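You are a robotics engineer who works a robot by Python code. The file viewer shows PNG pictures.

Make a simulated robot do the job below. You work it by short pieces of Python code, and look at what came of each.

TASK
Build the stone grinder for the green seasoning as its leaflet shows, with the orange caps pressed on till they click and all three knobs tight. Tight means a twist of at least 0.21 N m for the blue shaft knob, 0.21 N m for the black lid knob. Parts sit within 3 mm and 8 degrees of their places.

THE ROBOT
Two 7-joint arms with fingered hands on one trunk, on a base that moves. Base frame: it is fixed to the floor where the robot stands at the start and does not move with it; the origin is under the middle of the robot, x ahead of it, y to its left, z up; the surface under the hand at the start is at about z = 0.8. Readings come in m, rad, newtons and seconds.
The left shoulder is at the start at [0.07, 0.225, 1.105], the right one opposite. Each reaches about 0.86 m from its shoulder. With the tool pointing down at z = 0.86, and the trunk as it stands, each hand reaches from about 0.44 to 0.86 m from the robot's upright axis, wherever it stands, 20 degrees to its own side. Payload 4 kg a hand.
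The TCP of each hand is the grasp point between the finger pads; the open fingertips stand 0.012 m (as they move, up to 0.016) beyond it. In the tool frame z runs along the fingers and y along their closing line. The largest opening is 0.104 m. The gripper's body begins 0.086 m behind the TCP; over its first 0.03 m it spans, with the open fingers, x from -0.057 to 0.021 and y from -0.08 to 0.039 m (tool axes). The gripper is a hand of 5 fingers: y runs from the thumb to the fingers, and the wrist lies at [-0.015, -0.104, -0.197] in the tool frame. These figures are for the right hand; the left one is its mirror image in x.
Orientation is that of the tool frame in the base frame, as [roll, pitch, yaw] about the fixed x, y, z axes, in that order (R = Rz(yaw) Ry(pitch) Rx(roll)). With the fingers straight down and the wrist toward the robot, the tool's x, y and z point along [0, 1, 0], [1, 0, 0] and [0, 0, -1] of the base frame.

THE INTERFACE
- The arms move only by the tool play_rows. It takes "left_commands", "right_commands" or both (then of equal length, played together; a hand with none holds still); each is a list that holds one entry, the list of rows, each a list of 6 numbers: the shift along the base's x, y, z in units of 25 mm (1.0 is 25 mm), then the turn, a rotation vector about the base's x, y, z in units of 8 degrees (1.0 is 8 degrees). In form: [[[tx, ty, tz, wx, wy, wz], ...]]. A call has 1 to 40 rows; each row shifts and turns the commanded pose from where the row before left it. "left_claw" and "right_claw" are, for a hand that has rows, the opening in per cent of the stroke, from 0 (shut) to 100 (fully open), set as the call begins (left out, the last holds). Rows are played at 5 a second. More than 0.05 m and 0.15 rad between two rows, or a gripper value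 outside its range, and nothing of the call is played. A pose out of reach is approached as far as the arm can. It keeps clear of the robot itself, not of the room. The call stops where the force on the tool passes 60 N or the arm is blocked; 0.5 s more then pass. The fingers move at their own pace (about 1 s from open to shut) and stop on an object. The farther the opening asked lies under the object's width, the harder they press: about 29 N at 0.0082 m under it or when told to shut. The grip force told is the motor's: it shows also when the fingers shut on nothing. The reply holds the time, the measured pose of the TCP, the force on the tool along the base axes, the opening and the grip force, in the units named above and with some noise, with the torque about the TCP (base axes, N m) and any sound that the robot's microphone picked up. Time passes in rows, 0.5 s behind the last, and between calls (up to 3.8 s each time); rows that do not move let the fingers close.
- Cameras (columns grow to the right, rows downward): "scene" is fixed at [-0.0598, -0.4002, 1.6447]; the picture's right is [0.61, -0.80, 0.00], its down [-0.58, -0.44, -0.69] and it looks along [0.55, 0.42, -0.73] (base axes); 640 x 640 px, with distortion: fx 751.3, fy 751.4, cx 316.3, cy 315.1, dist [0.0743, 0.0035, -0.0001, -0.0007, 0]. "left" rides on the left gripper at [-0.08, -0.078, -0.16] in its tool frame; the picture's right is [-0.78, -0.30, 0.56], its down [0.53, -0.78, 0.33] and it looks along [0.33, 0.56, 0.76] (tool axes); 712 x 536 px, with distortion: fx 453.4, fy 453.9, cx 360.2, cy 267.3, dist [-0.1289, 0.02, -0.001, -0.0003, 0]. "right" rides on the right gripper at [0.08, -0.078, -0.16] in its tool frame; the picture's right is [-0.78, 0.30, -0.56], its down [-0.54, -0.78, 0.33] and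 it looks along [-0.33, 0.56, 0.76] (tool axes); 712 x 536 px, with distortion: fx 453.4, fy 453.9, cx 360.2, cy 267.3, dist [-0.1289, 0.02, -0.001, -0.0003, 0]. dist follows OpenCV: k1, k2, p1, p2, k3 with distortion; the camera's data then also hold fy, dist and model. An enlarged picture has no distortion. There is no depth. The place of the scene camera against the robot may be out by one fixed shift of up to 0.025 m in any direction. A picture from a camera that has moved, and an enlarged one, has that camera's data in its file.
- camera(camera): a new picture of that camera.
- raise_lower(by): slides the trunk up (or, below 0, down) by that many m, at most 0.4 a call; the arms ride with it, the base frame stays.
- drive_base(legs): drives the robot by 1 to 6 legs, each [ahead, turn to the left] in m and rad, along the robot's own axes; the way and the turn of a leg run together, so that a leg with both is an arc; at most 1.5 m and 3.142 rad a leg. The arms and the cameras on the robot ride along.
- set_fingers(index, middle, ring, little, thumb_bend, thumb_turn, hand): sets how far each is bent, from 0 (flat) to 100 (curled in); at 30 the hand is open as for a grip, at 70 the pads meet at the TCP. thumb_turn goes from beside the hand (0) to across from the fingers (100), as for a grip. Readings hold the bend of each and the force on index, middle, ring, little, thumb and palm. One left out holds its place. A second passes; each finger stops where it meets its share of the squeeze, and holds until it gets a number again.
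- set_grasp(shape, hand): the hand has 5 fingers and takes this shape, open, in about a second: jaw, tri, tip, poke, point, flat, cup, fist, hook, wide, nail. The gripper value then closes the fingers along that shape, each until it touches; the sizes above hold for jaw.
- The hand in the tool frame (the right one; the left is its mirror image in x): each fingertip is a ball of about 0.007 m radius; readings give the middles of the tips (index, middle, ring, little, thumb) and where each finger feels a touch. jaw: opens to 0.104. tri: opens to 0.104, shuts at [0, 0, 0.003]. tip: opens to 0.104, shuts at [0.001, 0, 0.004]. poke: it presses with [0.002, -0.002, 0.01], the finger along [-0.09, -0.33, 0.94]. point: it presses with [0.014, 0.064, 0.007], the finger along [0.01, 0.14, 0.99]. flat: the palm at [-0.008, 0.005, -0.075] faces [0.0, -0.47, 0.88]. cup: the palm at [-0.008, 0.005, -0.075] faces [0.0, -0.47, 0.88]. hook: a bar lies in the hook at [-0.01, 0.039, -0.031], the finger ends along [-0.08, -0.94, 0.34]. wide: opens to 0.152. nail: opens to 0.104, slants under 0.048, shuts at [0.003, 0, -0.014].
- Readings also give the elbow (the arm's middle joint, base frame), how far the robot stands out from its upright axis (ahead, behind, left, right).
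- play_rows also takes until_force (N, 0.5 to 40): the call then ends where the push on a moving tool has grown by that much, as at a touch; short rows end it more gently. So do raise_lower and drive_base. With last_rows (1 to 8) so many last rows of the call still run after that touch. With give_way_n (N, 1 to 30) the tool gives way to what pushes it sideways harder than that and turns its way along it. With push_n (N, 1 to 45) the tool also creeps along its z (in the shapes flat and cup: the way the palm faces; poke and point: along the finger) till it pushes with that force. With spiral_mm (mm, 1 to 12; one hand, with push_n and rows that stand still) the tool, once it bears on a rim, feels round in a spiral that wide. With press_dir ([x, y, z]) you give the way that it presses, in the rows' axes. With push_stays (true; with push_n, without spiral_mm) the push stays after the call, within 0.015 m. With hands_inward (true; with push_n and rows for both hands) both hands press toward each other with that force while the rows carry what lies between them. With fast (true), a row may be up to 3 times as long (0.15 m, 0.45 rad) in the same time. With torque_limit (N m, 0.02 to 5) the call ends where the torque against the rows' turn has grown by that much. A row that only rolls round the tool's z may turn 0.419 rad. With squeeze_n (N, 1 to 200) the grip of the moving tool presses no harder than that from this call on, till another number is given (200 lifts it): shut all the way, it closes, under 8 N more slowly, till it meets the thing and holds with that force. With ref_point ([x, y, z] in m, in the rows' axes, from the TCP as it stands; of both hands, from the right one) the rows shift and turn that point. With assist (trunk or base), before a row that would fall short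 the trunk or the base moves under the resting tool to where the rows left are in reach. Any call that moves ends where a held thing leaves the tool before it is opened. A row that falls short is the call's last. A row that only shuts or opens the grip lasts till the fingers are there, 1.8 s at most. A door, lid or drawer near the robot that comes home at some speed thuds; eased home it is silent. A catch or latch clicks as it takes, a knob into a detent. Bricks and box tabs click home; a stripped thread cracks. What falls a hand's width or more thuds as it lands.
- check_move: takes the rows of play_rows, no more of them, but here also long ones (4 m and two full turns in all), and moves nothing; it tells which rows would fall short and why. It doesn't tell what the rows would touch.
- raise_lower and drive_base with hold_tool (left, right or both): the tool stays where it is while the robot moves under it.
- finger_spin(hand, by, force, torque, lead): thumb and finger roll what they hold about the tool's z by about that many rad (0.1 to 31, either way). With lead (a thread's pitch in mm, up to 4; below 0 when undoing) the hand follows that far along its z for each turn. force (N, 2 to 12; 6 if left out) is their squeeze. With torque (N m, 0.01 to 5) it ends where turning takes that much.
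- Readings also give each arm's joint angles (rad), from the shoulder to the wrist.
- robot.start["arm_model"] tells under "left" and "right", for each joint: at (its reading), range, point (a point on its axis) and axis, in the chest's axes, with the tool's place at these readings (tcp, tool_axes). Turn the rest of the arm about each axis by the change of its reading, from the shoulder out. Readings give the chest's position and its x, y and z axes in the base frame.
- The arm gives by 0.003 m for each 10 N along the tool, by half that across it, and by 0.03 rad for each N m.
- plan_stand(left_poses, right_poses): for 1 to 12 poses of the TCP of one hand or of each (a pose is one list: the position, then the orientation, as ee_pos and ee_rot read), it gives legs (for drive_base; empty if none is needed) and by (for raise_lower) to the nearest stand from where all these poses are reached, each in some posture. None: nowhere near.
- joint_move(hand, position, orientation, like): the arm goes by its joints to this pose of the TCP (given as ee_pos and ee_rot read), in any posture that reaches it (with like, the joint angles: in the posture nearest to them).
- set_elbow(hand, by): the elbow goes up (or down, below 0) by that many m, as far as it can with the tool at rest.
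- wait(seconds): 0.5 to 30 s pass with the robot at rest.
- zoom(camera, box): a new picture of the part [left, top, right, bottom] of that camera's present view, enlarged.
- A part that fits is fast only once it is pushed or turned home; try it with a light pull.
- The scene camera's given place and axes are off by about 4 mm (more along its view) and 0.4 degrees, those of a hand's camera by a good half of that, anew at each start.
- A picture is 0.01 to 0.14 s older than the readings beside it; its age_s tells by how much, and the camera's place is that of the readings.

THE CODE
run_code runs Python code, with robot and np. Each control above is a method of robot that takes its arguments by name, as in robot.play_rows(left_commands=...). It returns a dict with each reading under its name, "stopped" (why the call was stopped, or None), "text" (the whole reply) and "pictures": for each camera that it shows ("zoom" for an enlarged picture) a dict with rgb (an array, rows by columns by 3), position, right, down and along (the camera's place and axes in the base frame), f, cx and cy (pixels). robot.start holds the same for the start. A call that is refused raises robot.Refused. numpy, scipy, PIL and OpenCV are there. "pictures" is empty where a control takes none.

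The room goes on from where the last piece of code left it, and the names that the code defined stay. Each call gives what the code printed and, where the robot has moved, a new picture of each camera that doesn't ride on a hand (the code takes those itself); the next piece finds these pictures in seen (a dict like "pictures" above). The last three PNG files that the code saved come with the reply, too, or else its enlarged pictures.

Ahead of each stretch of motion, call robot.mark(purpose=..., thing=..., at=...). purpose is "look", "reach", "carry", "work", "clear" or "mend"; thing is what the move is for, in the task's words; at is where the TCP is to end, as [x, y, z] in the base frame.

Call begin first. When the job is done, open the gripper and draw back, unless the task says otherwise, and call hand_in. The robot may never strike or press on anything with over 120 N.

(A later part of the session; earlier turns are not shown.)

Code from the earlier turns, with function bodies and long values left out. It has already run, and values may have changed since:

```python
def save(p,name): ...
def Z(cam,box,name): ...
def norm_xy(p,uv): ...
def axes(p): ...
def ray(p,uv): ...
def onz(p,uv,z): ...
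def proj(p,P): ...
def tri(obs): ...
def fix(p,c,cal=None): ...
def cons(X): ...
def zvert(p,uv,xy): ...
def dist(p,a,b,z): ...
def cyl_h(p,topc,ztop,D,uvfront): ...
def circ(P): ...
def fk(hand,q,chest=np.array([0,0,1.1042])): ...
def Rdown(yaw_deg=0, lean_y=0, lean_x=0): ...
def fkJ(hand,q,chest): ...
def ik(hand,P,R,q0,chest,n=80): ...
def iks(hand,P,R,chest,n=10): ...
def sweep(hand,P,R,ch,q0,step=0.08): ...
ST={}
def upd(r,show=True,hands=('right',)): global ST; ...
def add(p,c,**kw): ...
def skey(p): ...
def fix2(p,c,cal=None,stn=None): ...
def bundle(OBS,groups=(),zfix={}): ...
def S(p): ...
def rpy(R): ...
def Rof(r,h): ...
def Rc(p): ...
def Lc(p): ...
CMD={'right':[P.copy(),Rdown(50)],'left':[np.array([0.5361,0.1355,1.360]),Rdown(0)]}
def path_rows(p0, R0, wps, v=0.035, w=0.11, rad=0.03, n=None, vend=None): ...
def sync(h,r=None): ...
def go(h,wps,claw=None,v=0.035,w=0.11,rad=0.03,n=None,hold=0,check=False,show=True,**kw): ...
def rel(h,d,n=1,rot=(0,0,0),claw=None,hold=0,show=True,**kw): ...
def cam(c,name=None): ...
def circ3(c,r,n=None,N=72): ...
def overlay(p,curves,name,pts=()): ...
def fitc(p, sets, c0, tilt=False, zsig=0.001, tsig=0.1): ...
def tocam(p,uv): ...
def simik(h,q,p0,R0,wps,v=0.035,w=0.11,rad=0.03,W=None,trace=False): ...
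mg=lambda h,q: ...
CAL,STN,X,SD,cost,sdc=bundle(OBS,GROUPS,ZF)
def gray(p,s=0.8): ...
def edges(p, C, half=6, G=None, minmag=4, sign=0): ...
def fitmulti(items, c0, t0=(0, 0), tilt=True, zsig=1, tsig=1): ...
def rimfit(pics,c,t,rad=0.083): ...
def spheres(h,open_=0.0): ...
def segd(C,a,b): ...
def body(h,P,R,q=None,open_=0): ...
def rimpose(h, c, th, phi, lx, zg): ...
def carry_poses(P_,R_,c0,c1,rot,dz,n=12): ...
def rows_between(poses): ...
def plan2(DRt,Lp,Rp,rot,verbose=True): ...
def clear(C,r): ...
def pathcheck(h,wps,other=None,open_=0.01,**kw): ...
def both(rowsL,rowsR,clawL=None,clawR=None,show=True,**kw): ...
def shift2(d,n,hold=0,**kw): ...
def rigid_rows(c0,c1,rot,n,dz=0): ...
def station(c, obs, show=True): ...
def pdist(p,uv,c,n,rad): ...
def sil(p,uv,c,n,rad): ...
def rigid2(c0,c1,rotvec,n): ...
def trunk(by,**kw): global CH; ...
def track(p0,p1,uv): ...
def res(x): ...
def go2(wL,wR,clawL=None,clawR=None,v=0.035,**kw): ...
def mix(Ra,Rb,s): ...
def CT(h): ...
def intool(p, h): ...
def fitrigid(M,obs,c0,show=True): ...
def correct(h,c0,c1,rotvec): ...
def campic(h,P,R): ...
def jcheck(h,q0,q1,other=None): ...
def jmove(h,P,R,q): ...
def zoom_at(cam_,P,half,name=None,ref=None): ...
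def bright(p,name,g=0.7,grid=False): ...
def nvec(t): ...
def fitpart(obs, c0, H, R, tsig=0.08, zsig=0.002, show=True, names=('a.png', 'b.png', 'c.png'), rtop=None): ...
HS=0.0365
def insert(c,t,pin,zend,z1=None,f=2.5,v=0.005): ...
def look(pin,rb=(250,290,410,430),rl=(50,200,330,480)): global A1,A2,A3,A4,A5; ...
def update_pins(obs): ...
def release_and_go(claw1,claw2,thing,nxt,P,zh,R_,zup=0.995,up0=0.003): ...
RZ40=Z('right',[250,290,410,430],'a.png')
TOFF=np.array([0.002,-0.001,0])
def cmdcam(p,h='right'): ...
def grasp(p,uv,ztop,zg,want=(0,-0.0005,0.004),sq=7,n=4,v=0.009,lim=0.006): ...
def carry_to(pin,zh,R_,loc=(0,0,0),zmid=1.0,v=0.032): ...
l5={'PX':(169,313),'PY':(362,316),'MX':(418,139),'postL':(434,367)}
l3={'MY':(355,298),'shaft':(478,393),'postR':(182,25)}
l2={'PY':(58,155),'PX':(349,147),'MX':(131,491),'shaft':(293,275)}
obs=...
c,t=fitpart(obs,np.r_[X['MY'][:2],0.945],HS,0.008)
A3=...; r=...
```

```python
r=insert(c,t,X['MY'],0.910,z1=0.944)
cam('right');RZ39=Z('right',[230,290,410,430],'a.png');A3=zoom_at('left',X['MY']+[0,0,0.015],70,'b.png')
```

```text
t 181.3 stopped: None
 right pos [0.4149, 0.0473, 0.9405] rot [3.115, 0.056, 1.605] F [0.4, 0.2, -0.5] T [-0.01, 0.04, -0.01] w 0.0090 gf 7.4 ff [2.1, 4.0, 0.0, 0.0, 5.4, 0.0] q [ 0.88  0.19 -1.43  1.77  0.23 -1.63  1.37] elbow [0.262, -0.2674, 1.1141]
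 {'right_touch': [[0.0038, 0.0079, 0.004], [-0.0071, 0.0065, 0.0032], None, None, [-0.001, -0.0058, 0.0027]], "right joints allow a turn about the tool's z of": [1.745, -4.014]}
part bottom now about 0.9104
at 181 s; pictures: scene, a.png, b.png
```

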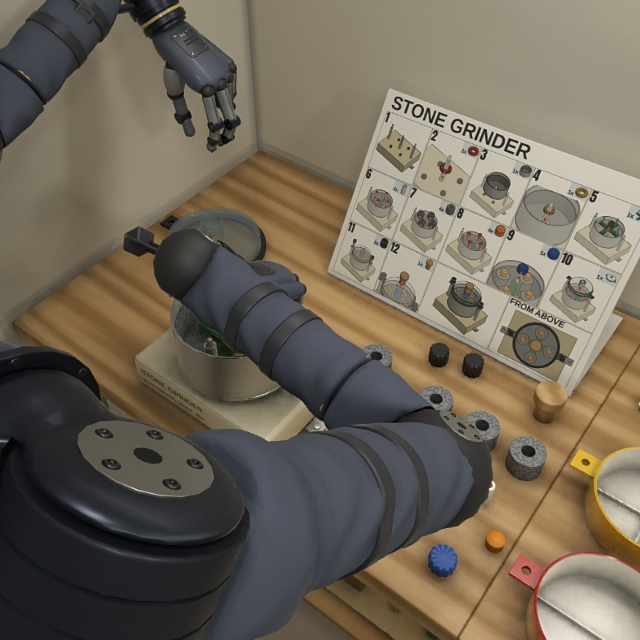

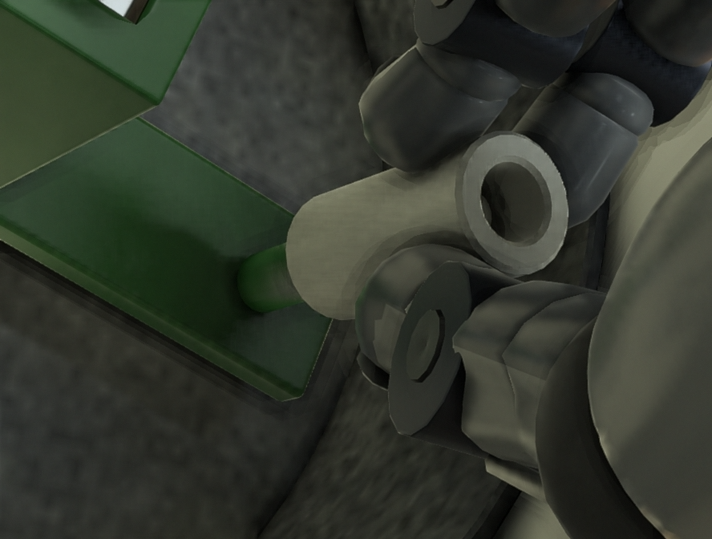

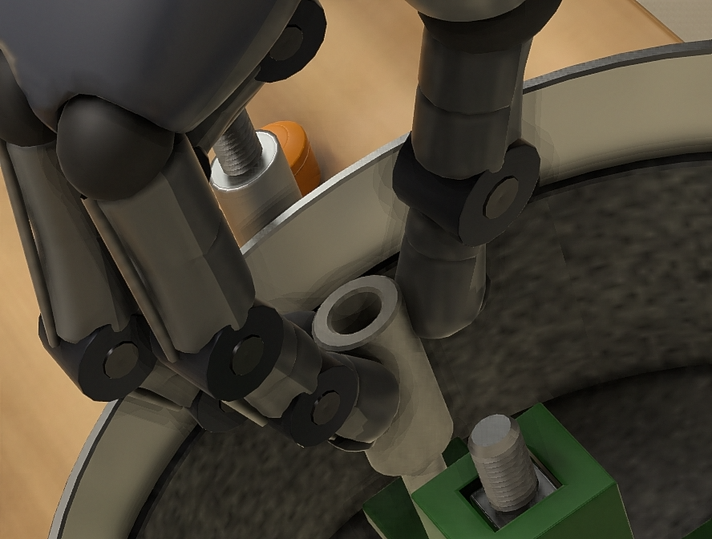

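```python
def release_and_go(claw1,claw2,thing,nxt,P,zh,R_,zup=0.995,up0=0.003):
    robot.mark(purpose='clear',thing=thing,at=np.r_[CMD['right'][0][:2],zup].round(3).tolist())
    rel('right',[0,0,up0],n=2,claw=claw1,show=False)
    robot.mark(purpose='reach',thing=nxt,at=np.array(P).round(3).tolist())
    return fly(P,zh,R_,zup,claw2)
def fly(P,zh,R_,zup=0.995,claw2=None):
    p0=CMD['right'][0]; tgt=np.r_[P[:2],zh]; u=(tgt-p0)*[1,1,0];u/=np.linalg.norm(u)
    w=[(np.r_[p0[:2],zup],None),(np.r_[(tgt-0.05*u)[:2],zup-0.015],mix(CMD['right'][1],R_,0.8)),(np.r_[tgt[:2],zh+0.035],R_),(tgt,R_)]
    pc=pathcheck('right',w);print(pc)
    assert pc[0]['margin']>0.03 and pc[0]['err']>-0.002 and pc[0]['pR']>-0.002
    kw={} if claw2 is None else {'claw':claw2}
    return go('right',w,rad=0.025,hold=1,**kw)
r=release_and_go(27,None,'white sleeve','white sleeve',X['sl4']-[0,0,0.004],0.862,Rdown(25),up0=0.008,zup=1.003)
R27=cam('right');RZ40=Z('right',[250,290,410,430],'a.png');LZ25=Z('left',[470,10,712,260],'b.png')
print(proj(cmdcam(RZ40),X['sl4']))
```

```text
({'wall': 0.296, 'pL': 0.137, 'pR': 0.017, 'sh': 0.039, 'margin': 0.27, 'err': -0.0004}, array([ 0.75,  1.02, -1.31,  1.7 ,  0.78, -0.58,  0.48]), array([ 0.143, -0.497,  1.184]), 16)
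t 186.0 stopped: None
 right pos [0.4574, -0.2665, 0.8641] rot [-3.14, -0.001, 2.004] F [0.0, -0.1, 0.6] T [0.0, -0.01, 0.03] w 0.0281 gf 0.1 ff [0.0, 0.0, 0.1, 0.0, 0.1, 0.1] q [ 0.75  1.02 -1.32  1.7   0.77 -0.58  0.49] elbow [0.1439, -0.4989, 1.1892]
 {"right joints allow a turn about the tool's z of": [2.793, -0.175]}
[[322.7887 255.1042]]
at 186 s; pictures: scene, a.png, b.png
```

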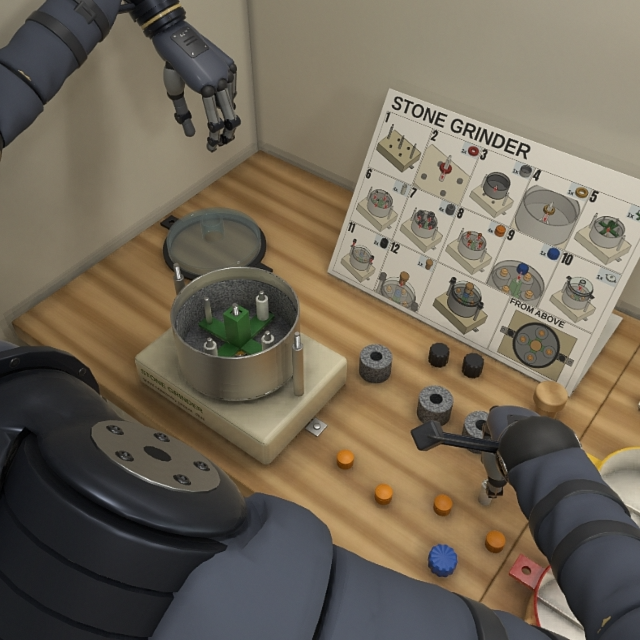

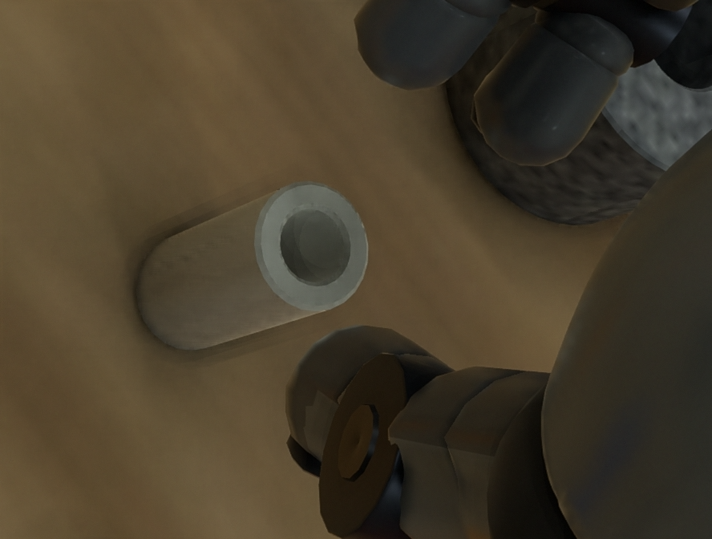

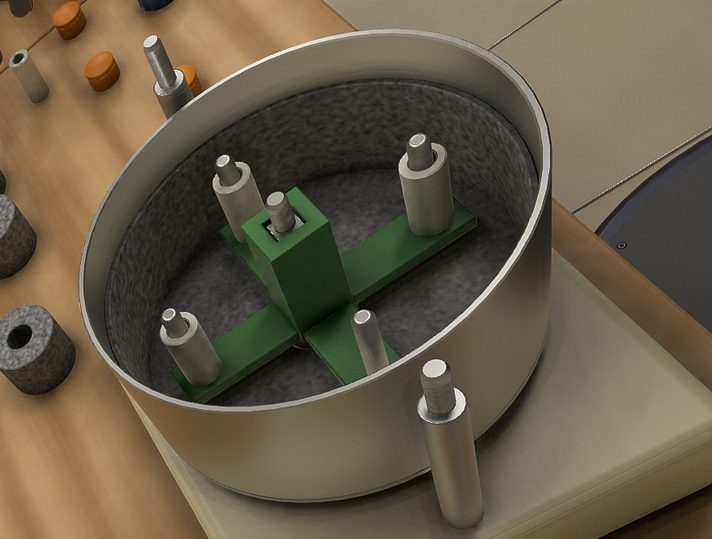

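```python
r=grasp(RZ40,(313,247),0.8365,0.8315)
if r['right_finger forces'][4]>2:
    robot.mark(purpose='carry',thing='white sleeve',at=[0.415,0.149,0.94])
    r=carry_to(X['PY'],0.976,Rdown(5),loc=(0,-0.0005,0.004),zmid=1.018)
    look(X['PY'],rl=(170,250,450,530))
```

```text
thing at [ 0.4568 -0.2645  0.8365] shift [0.0002 0.0017]
t 189.3 stopped: None
 right pos [0.4577, -0.2651, 0.8316] rot [-3.14, -0.001, 2.004] F [0.2, -0.5, 0.9] T [0.01, 0.0, -0.01] w 0.0085 gf 7.2 ff [3.3, 3.2, 0.0, 0.0, 5.8, 0.1] q [ 0.71  0.97 -1.32  1.61  0.73 -0.52  0.5 ] elbow [0.1452, -0.4843, 1.1708]
 {'right_mean force': [-0.13, -0.07, 0.1], 'right_touch': [[0.006, 0.0061, 0.0037], [-0.005, 0.0083, 0.0015], None, None, [-0.0002, -0.0061, 0.0029]], "right joints allow a turn about the tool's z of": [3.142, -0.175]}
[[0.0091, 0.0094, 0.0041], [-0.0095, 0.0117, 0.0035], [-0.0242, -0.0066, -0.0624], [-0.0349, -0.0085, -0.0668], [0.0, -0.0121, 0.003]]
({'wall': 0.208, 'pL': 0.04, 'pR': 0.032, 'sh': 0.041, 'margin': 0.32, 'err': -0.0002}, array([ 0.99, -0.07, -1.43,  1.55,  0.34, -1.61,  1.38]), array([ 0.285, -0.182,  1.139]), 22)
t 194.3 stopped: None
 right pos [0.4164, 0.1483, 0.9767] rot [3.14, 0.004, 1.665] F [0.1, -0.3, -0.6] T [0.0, 0.05, -0.04] w 0.0094 gf 6.9 ff [3.9, 3.0, 0.1, 0.1, 5.7, 0.1] q [ 1.08 -0.06 -1.52  1.55  0.43 -1.57  1.47] elbow [0.2982, -0.1838, 1.1649]
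 {'right_touch': [[0.0059, 0.0065, 0.0038], [-0.0051, 0.0078, 0.0033], None, None, [0.0003, -0.0058, 0.0027]], "right joints allow a turn about the tool's z of": [0.698, -2.618]}
at 194 s; pictures: scene, a.png, b.png, c.png
```

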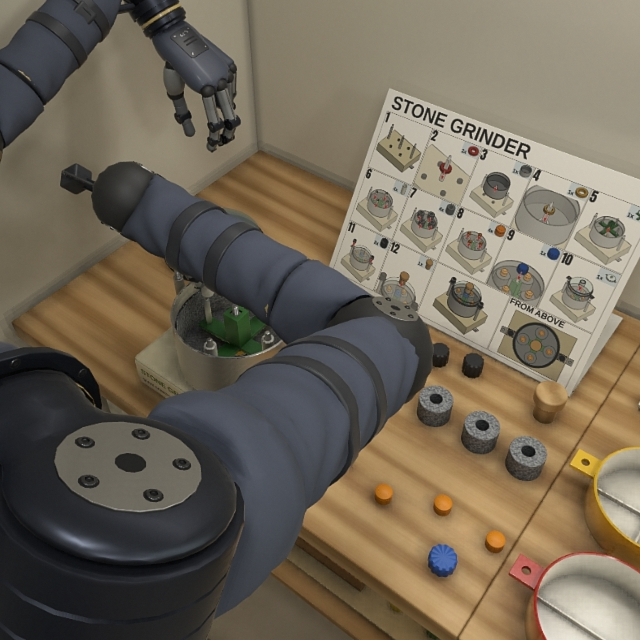

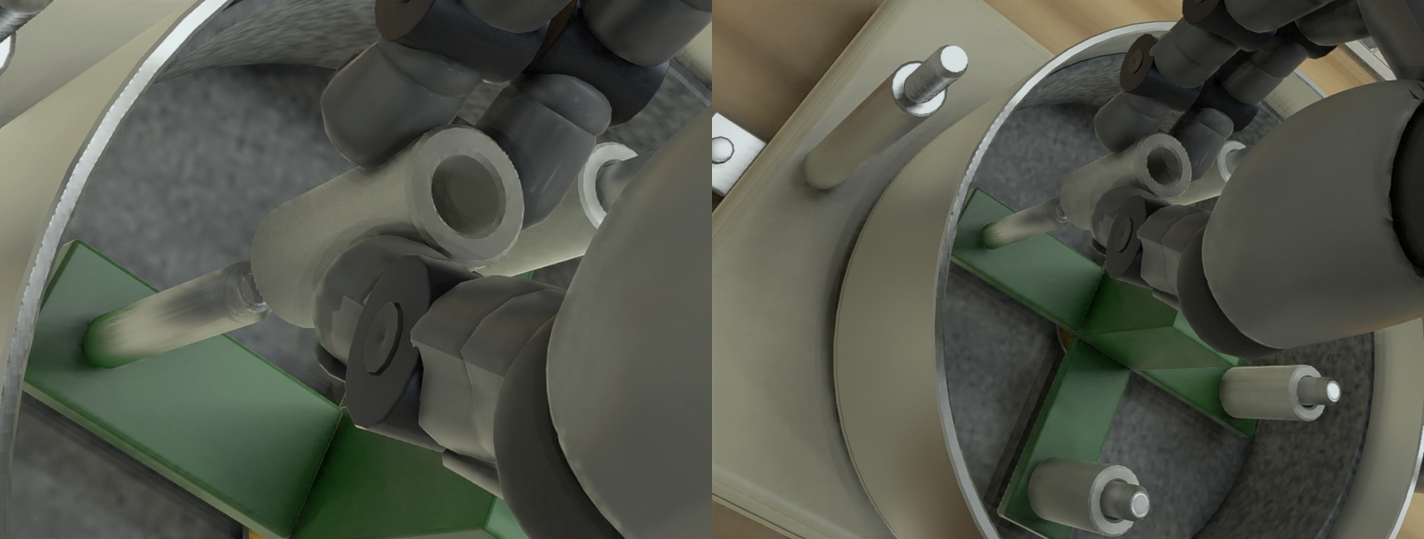

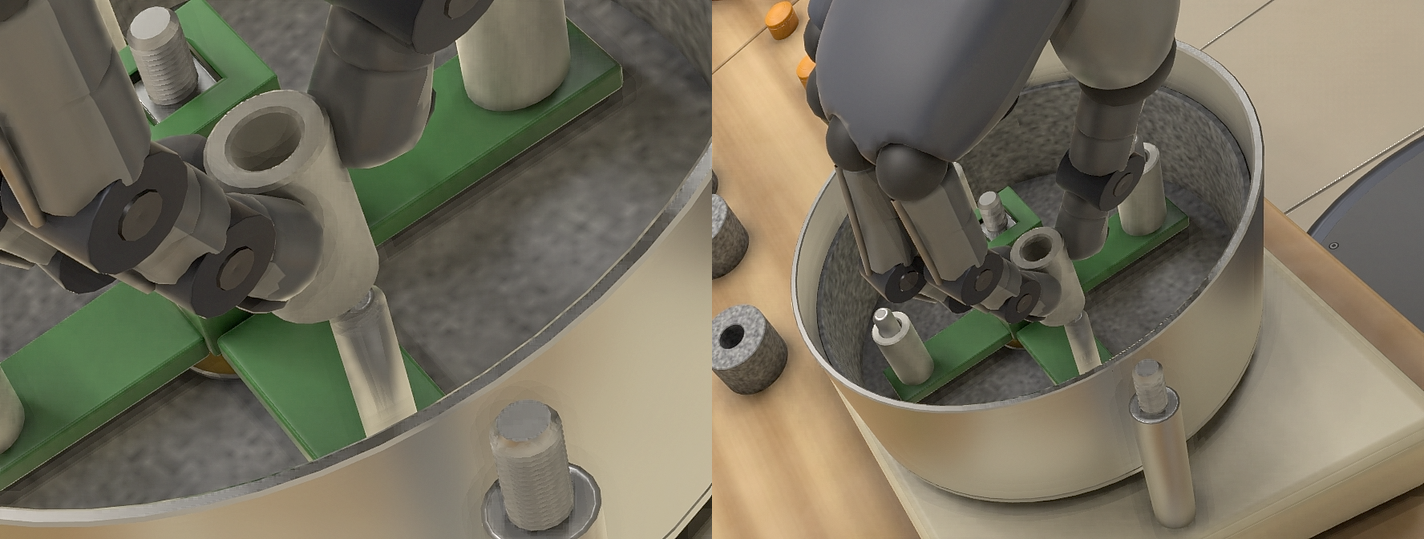

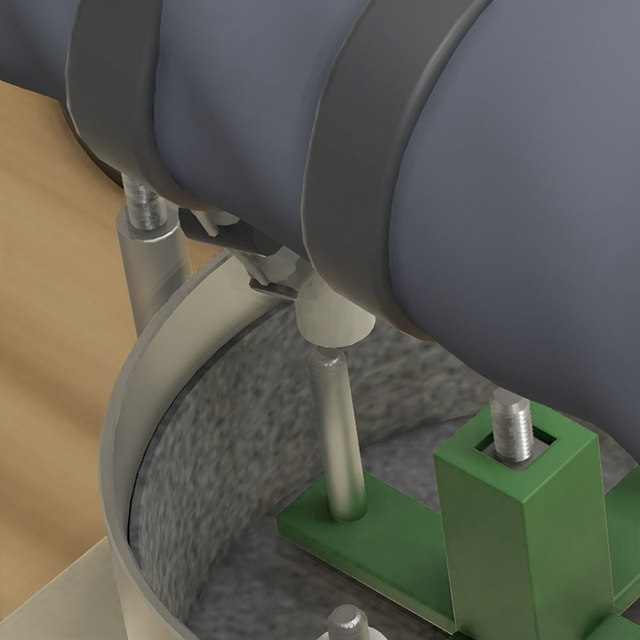

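```python
print(CMD['right'][0], ST['t'])
l3={'shaft':(150,23),'postL':(521,421)};l2={'postL':(241,58),'MY':(621,391),'MX':(426,503)};l5={'PX':(169,313)}
update_pins([(A5,'L',l5),(A3,'L',l3),(A2,'R',l2),(A4,'S',{'MX':(345,613)})])
obs=[(A1,'R',{'topc':(468,195),'bot':(0.008,[(251,262),(260,225),(262,300),(290,323)]),'side':[(300,193),(340,174)],'cyl':('PY',0.004,[(130,306),(220,269),(150,357),(240,327)])}),
 (A2,'R',{'lm':l2}),(A5,'L',{'lm':l5}),
 (A3,'L',{'lm':l3,'topc':(266,138),'bot':(0.008,[(290,320),(320,323),(355,305),(377,272)]),'side':[(340,160),(362,225)],'cyl':('PY',0.004,[(336,335),(362,425),(390,315),(412,400)])}),
 (A4,'S',{'bot':(0.008,[(300,332),(325,347),(355,344),(374,325)]),'cyl':('PY',0.004,[(313,380),(328,500),(349,380),(364,490)])})]
c,t=fitpart(obs,np.r_[X['PY'][:2],0.945],HS,0.008);print(c-X['PY'])
if np.linalg.norm((c-X['PY'])[:2])<0.005:
    r=insert(c,t,X['PY'],0.909,z1=0.943)
    cam('right');RZ39=Z('right',[230,290,410,430],'a.png');A3=zoom_at('left',X['PY']+[0,0,0.015],70,'b.png')
```

```text
[0.4161 0.1491 0.976 ] 194.3
cross turn 1.0 deg shift [0.0003 0.0001] res [-0.6  0.4 -0.   0.4  0.2 -0.5 -0.1  0.1 -0.3  0.2  0.4 -0.3 -0.4  1.3]
bottom [0.4189 0.1476 0.9472] tilt [-1.3  1.6] sd [0.16 0.15 0.21] [0.4 0.4]
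  R topc [0, -3] | R bot [-1, -1, 1, 0] | R side [2, 1] | R cyl [-2, 0, 0, 0] | R lm [1, 2, 0, 1, 1, 0] | L lm [0, 0] | L lm [0, 0, 0, -1] | L topc [0, -2] | L bot [-3, 0, -1, 1] | L side [-3, -3] | L cyl [-3, 0, 1, 0] | S bot [1, 0, 0, -2] | S cyl [-3, 1, 0, -2]
[ 0.0032 -0.0017  0.0078]
t 197.0 stopped: None
 right pos [0.4122, 0.1513, 0.9387] rot [3.113, -0.015, 1.657] F [0.1, -0.7, 0.0] T [-0.03, 0.0, 0.02] w 0.0083 gf 7.4 ff [3.7, 4.2, 0.0, 0.0, 6.0, 0.0] q [ 1.01 -0.06 -1.58  1.51  0.34 -1.5   1.52] elbow [0.2875, -0.1896, 1.1454]
 {'right_touch': [[0.006, 0.0062, 0.0043], [-0.0051, 0.0076, 0.0043], None, None, [0.0009, -0.0063, 0.0029]], "right joints allow a turn about the tool's z of": [0.524, -2.618]}
part bottom now about 0.9089
at 197 s; pictures: scene, a.png, b.png
```

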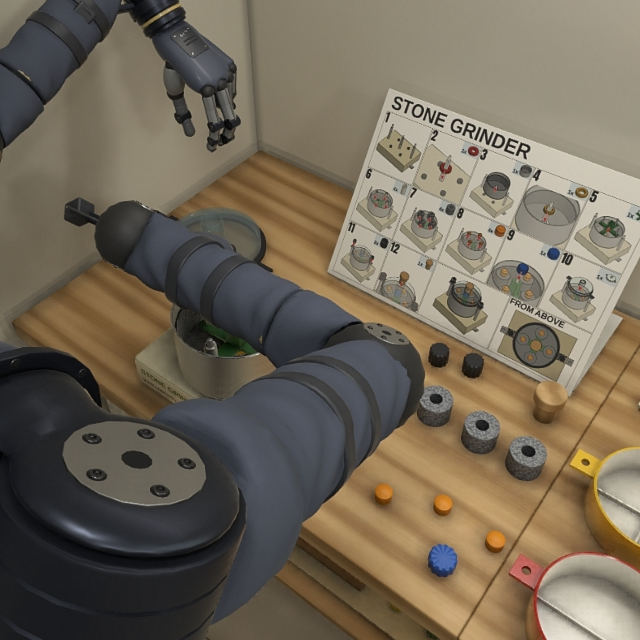

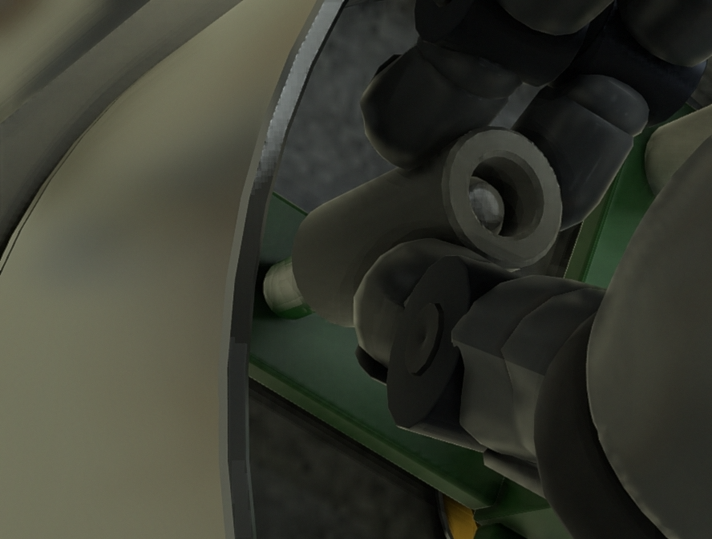

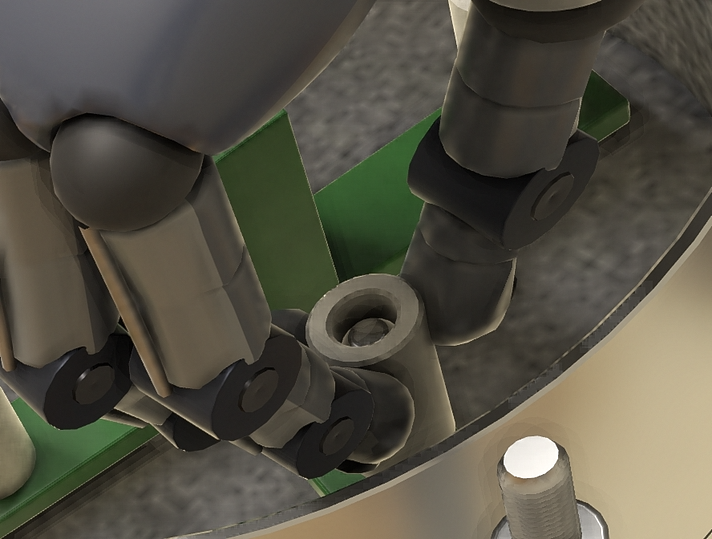

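```python
look(X['PY'])
p=cam('scene','s.png')
```

```text
at 197 s; pictures: b.png, c.png, s.png
```

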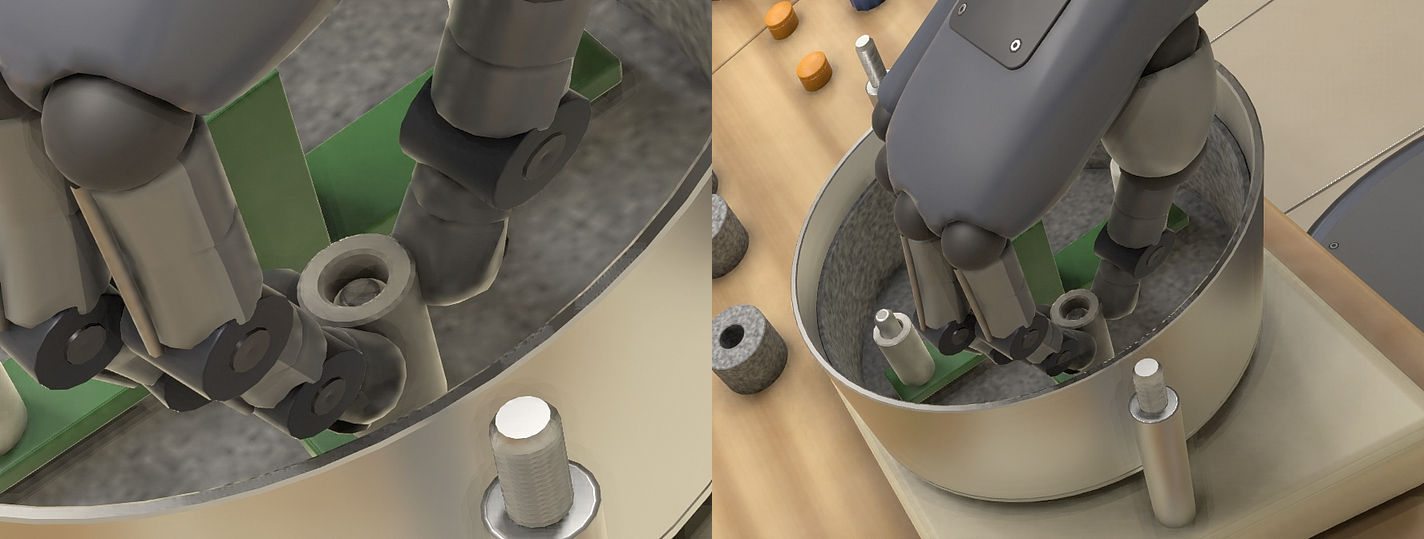

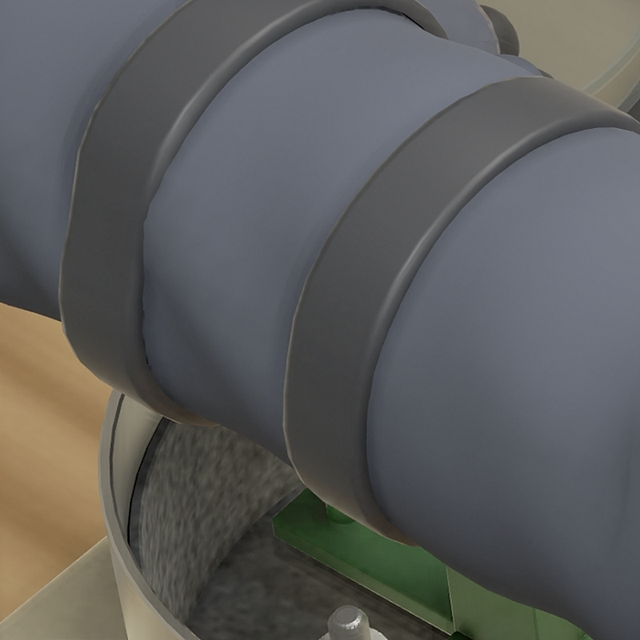

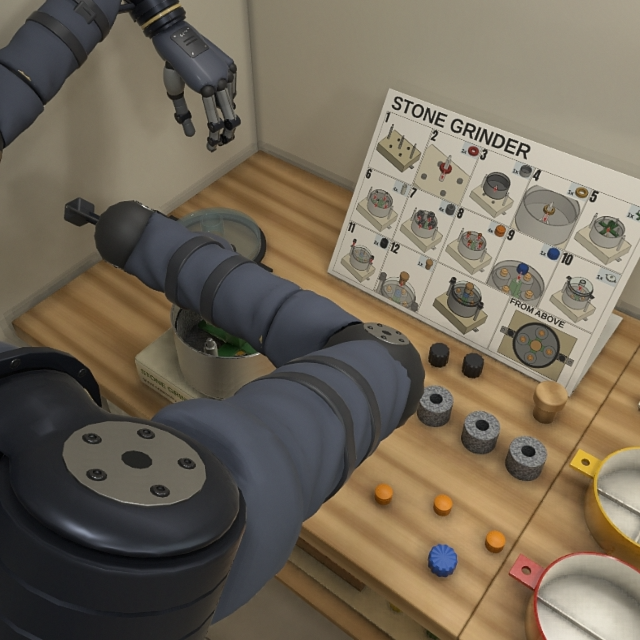

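```python
Z('scene',[335,170,495,330],'a.png');Z('scene',[470,190,640,380],'b.png');Z('scene',[400,330,640,640],'c.png')
```

```text
at 197 s; pictures: a.png, b.png, c.png
```

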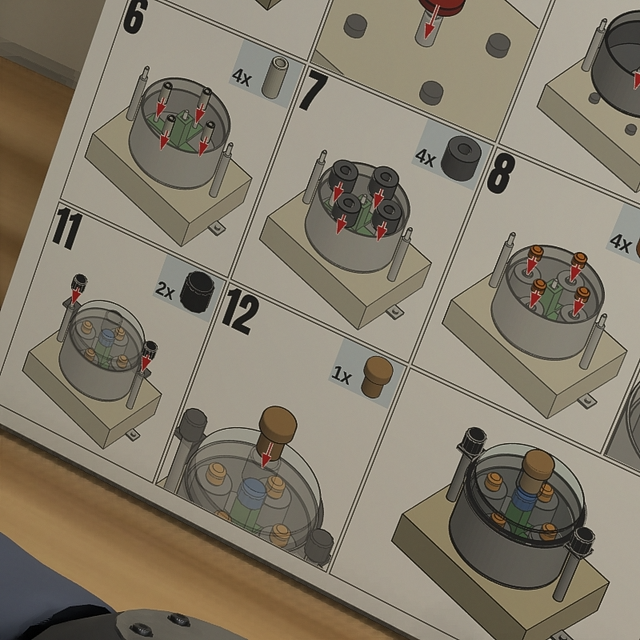

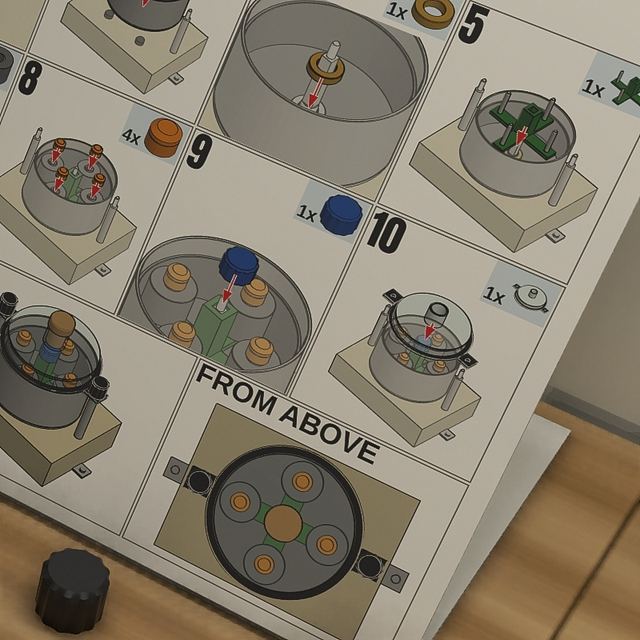

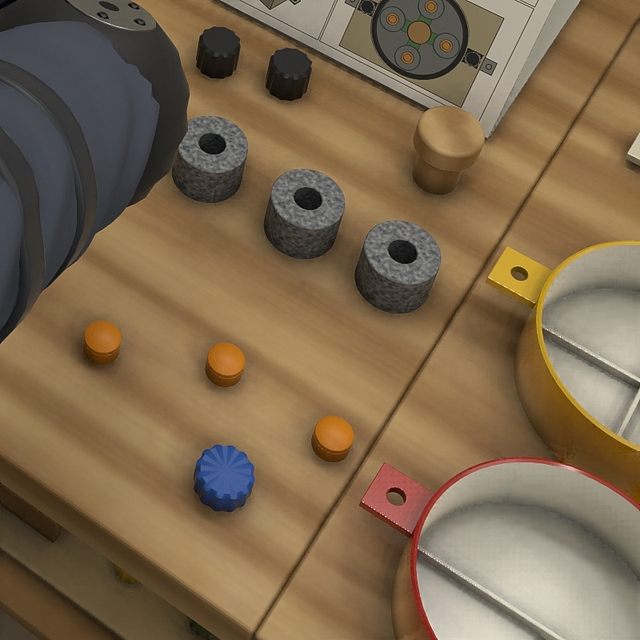

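```python
print([intool(np.array(t),'right').round(4) for t in ST['right_fingertips']] if False else ST['right_fingertips'])
p0,R0=CMD['right']
for yaw in (60,75,85):
    R_=Rdown(yaw);P=X['st1']
    w=[(np.r_[p0[:2],0.985],None),(np.r_[0.50,0.03,0.995],mix(R0,R_,0.7)),(np.r_[P[:2],0.92],R_),(np.r_[P[:2],0.862],R_),(np.r_[P[:2],0.83],R_)]
    print(yaw,pathcheck('right',w))
```

```text
[[0.0086, 0.0091, 0.0034], [-0.009, 0.0113, 0.0034], [-0.0255, -0.0043, -0.0651], [-0.0372, -0.0052, -0.0697], [0.0, -0.0116, 0.0031]]
60 ({'wall': 0.211, 'pL': 0.04, 'pR': 0.042, 'sh': 0.02, 'margin': 0.35, 'err': -0.0007}, array([ 1.01,  0.33, -1.49,  0.99,  1.52, -0.6 , -0.56]), array([ 0.28 , -0.313,  1.148]), 16)
75 ({'wall': 0.211, 'pL': 0.04, 'pR': 0.049, 'sh': 0.019, 'margin': 0.35, 'err': -0.0007}, array([ 1.  ,  0.26, -1.4 ,  0.81,  1.74, -0.79, -1.06]), array([ 0.284, -0.289,  1.145]), 18)
85 ({'wall': 0.211, 'pL': 0.04, 'pR': 0.049, 'sh': 0.019, 'margin': 0.35, 'err': -0.0008}, array([ 1.01,  0.18, -1.36,  0.64,  1.83, -0.93, -1.34]), array([ 0.291, -0.264,  1.148]), 19)
at 197 s; pictures: none, as the robot has not moved
```

```python
def leave_and_reach(claw1,claw2,thing,nxt,P,zh,R_,zup=0.992,slow=(0.002,0.005),frac=0.3,shape=None):
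    h='right';p0,R0=CMD[h]; tgt=np.r_[P[:2],zh]; u=(tgt-p0)*[1,1,0];D=np.linalg.norm(u);u/=D
    mid=np.r_[(p0+u*min(0.045,D*frac))[:2],zup+0.004]; Rm=mix(R0,R_,0.25)
    wA=[(np.r_[p0[:2],zup],None),(mid,Rm)]
    wB=[(np.r_[(tgt-0.04*u)[:2],zup-0.012],mix(R0,R_,0.85)),(np.r_[tgt[:2],zh+0.04],R_),(tgt,R_)]
    pc=pathcheck(h,wA+wB,open_=0.03);print(pc)
    assert pc[0]['margin']>0.03 and pc[0]['err']>-0.002 and pc[0]['pR']>-0.002
    robot.mark(purpose='clear',thing=thing,at=mid.round(3).tolist())
    rows0=[[0,0,s/0.025,0,0,0] for s in slow]
    rows,p,R1=path_rows(p0+[0,0,sum(slow)],R0,wA,0.03,0.11,0.02)
    r=upd(robot.play_rows(right_commands=[rows0+rows],right_claw=float(claw1)),True,(h,))
    if r['stopped']: sync(h); return r
    CMD[h]=[p,R1]
    robot.mark(purpose='reach',thing=nxt,at=np.array(P).round(3).tolist())
    return go(h,wB,claw=claw2,rad=0.03,hold=1)
r=leave_and_reach(27,62,'white sleeve','stone roller',X['st1'],0.862,Rdown(85))
H1=Z('right',[200,240,460,480],'a.png'); Z('left',[470,10,712,260],'b.png')
```

```text
({'wall': 0.211, 'pL': 0.051, 'pR': 0.029, 'sh': 0.024, 'margin': 0.35, 'err': -0.0006}, array([ 1.05,  0.25, -1.38,  0.8 ,  1.8 , -0.94, -1.22]), array([ 0.294, -0.287,  1.16 ]), 19)
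t 199.3 stopped: None
 right pos [0.4401, 0.1126, 0.9961] rot [3.116, -0.007, 2.005] F [0.4, 0.7, 0.0] T [0.04, 0.03, -0.01] w 0.0288 gf 0.0 ff [0.0, 0.1, 0.0, 0.1, 0.0, 0.1] q [ 1.14  0.16 -1.5   1.69  0.55 -1.3   1.15] elbow [0.3101, -0.2568, 1.1838]
 {"right joints allow a turn about the tool's z of": [1.571, -2.443]}
t 202.6 stopped: None
 right pos [0.5453, -0.0404, 0.8612] rot [-3.139, 0.001, 3.054] F [0.1, 0.6, 0.6] T [-0.03, -0.01, 0.01] w 0.0630 gf 0.3 ff [0.0, 0.0, 0.0, 0.0, 0.1, 0.1] q [ 1.05  0.24 -1.38  0.79  1.8  -0.94 -1.22] elbow [0.2935, -0.2872, 1.1588]
 {"right joints allow a turn about the tool's z of": [0.524, -0.349]}
at 203 s; pictures: scene, a.png, b.png
```

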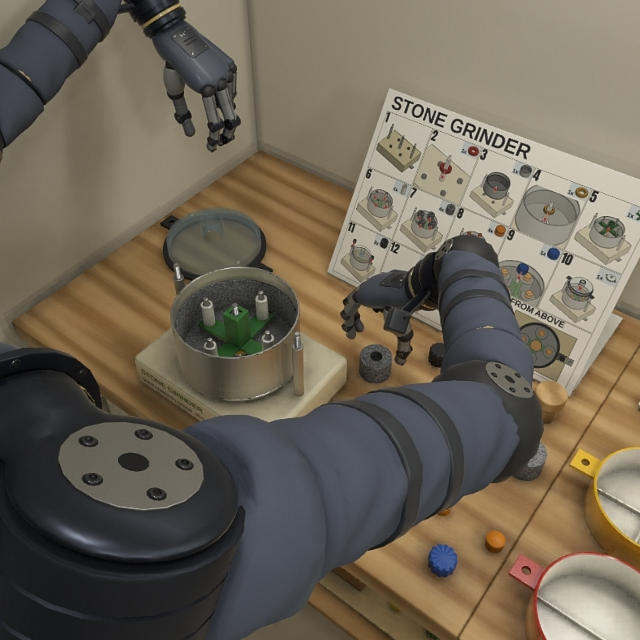

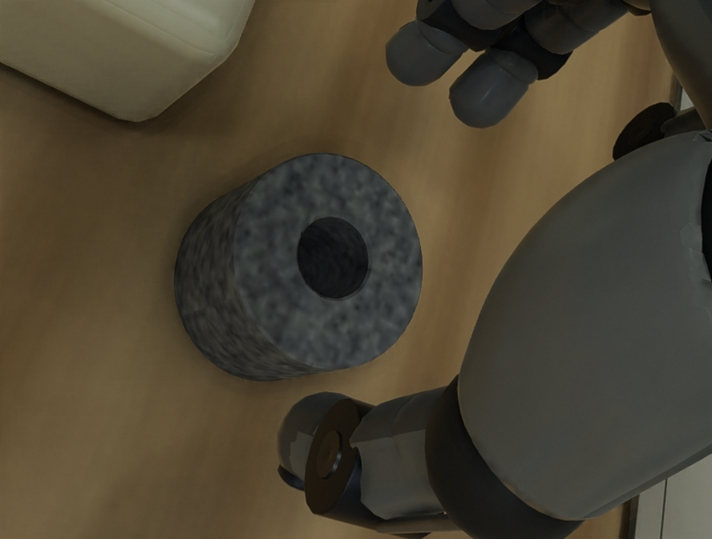

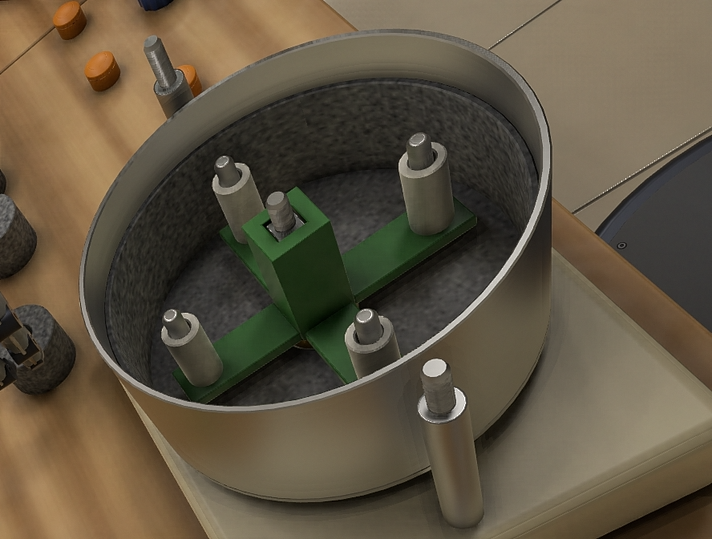

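```python
r=grasp(H1,(333,258),0.835,0.8295,want=(0,0,0.004),sq=11,n=4)
G1=Z('right',[200,240,460,480],'a.png')
```

```text
thing at [ 0.5459 -0.0418  0.835 ] shift [-0.0003 -0.0005]
t 206.4 stopped: None
 right pos [0.5461, -0.0416, 0.829] rot [-3.139, 0.001, 3.052] F [0.3, 0.6, -0.4] T [0.02, 0.01, -0.02] w 0.0386 gf 11.4 ff [5.4, 4.8, 0.0, 0.0, 10.0, 0.0] q [ 1.    0.17 -1.34  0.63  1.81 -0.94 -1.34] elbow [0.2888, -0.2639, 1.1481]
 {'right_mean force': [0.11, 0.09, 0.13], 'right_touch': [[0.0071, 0.021, 0.0042], [-0.0075, 0.0207, 0.0038], None, None, [0.0001, -0.0231, 0.0035]], "right joints allow a turn about the tool's z of": [0.349, -0.175]}
[[0.0087, 0.0271, 0.0038], [-0.0078, 0.0261, 0.0045], [-0.0251, -0.0066, -0.063], [-0.036, -0.0064, -0.0683], [-0.0006, -0.0278, 0.0031]]
at 206 s; pictures: scene, a.png
```

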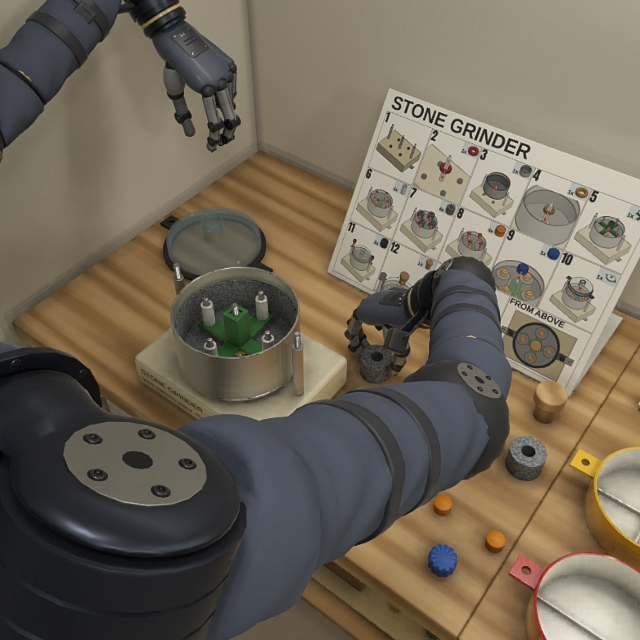

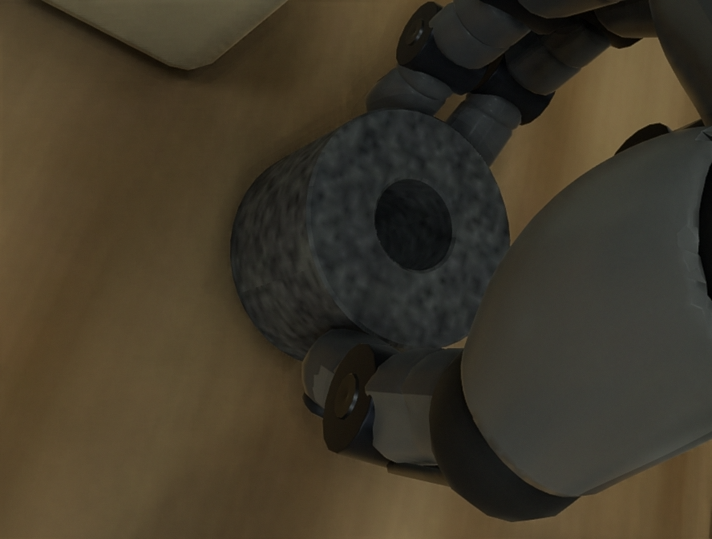

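```python
B=onz(cmdcam(G1),(413,224),0.835); loc=CMD['right'][1].T@(B-CMD['right'][0]); print(B,loc)
robot.mark(purpose='carry',thing='stone roller',at=[0.469,0.098,0.945])
p0=CMD['right'][0];R_=Rdown(85); tgt=np.r_[X['PX'][:2]-(R_@(loc*[1,1,0]))[:2],0.975]
w=[(np.r_[p0[:2],0.93],None),(np.r_[0.53,-0.012,0.995],R_),(np.r_[tgt[:2]+[0.008,-0.015],0.997],R_),(tgt,R_)]
pc=pathcheck('right',w,open_=0.03);print(pc)
assert pc[0]['margin']>0.03 and pc[0]['err']>-0.002 and pc[0]['pR']>0.008
r=go('right',w,v=0.03,rad=0.03,hold=1)
look(X['PX'],rb=(200,240,460,480))
```

```text
[ 0.5446 -0.042   0.835 ] [ 0.0012 -0.0003 -0.0055]
({'wall': 0.315, 'pL': 0.102, 'pR': 0.055, 'sh': 0.052, 'margin': 0.61, 'err': -0.0002}, array([ 1.23,  0.2 , -1.5 ,  1.3 ,  1.54, -0.89, -0.51]), array([ 0.318, -0.272,  1.208]), 12)
t 209.4 stopped: None
 right pos [0.4693, 0.0983, 0.9747] rot [-3.139, 0.001, 3.052] F [0.2, -0.7, -0.6] T [-0.03, -0.05, 0.0] w 0.0383 gf 10.9 ff [5.1, 5.0, 0.0, 0.1, 10.0, 0.1] q [ 1.25  0.2  -1.55  1.3   1.57 -0.86 -0.5 ] elbow [0.3202, -0.2703, 1.2174]
 {'right_touch': [[0.0072, 0.0211, 0.0041], [-0.0073, 0.0206, 0.0039], None, None, [-0.0007, -0.0234, 0.004]], "right joints allow a turn about the tool's z of": [2.443, -1.047]}
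at 209 s; pictures: scene, a.png, b.png, c.png
```

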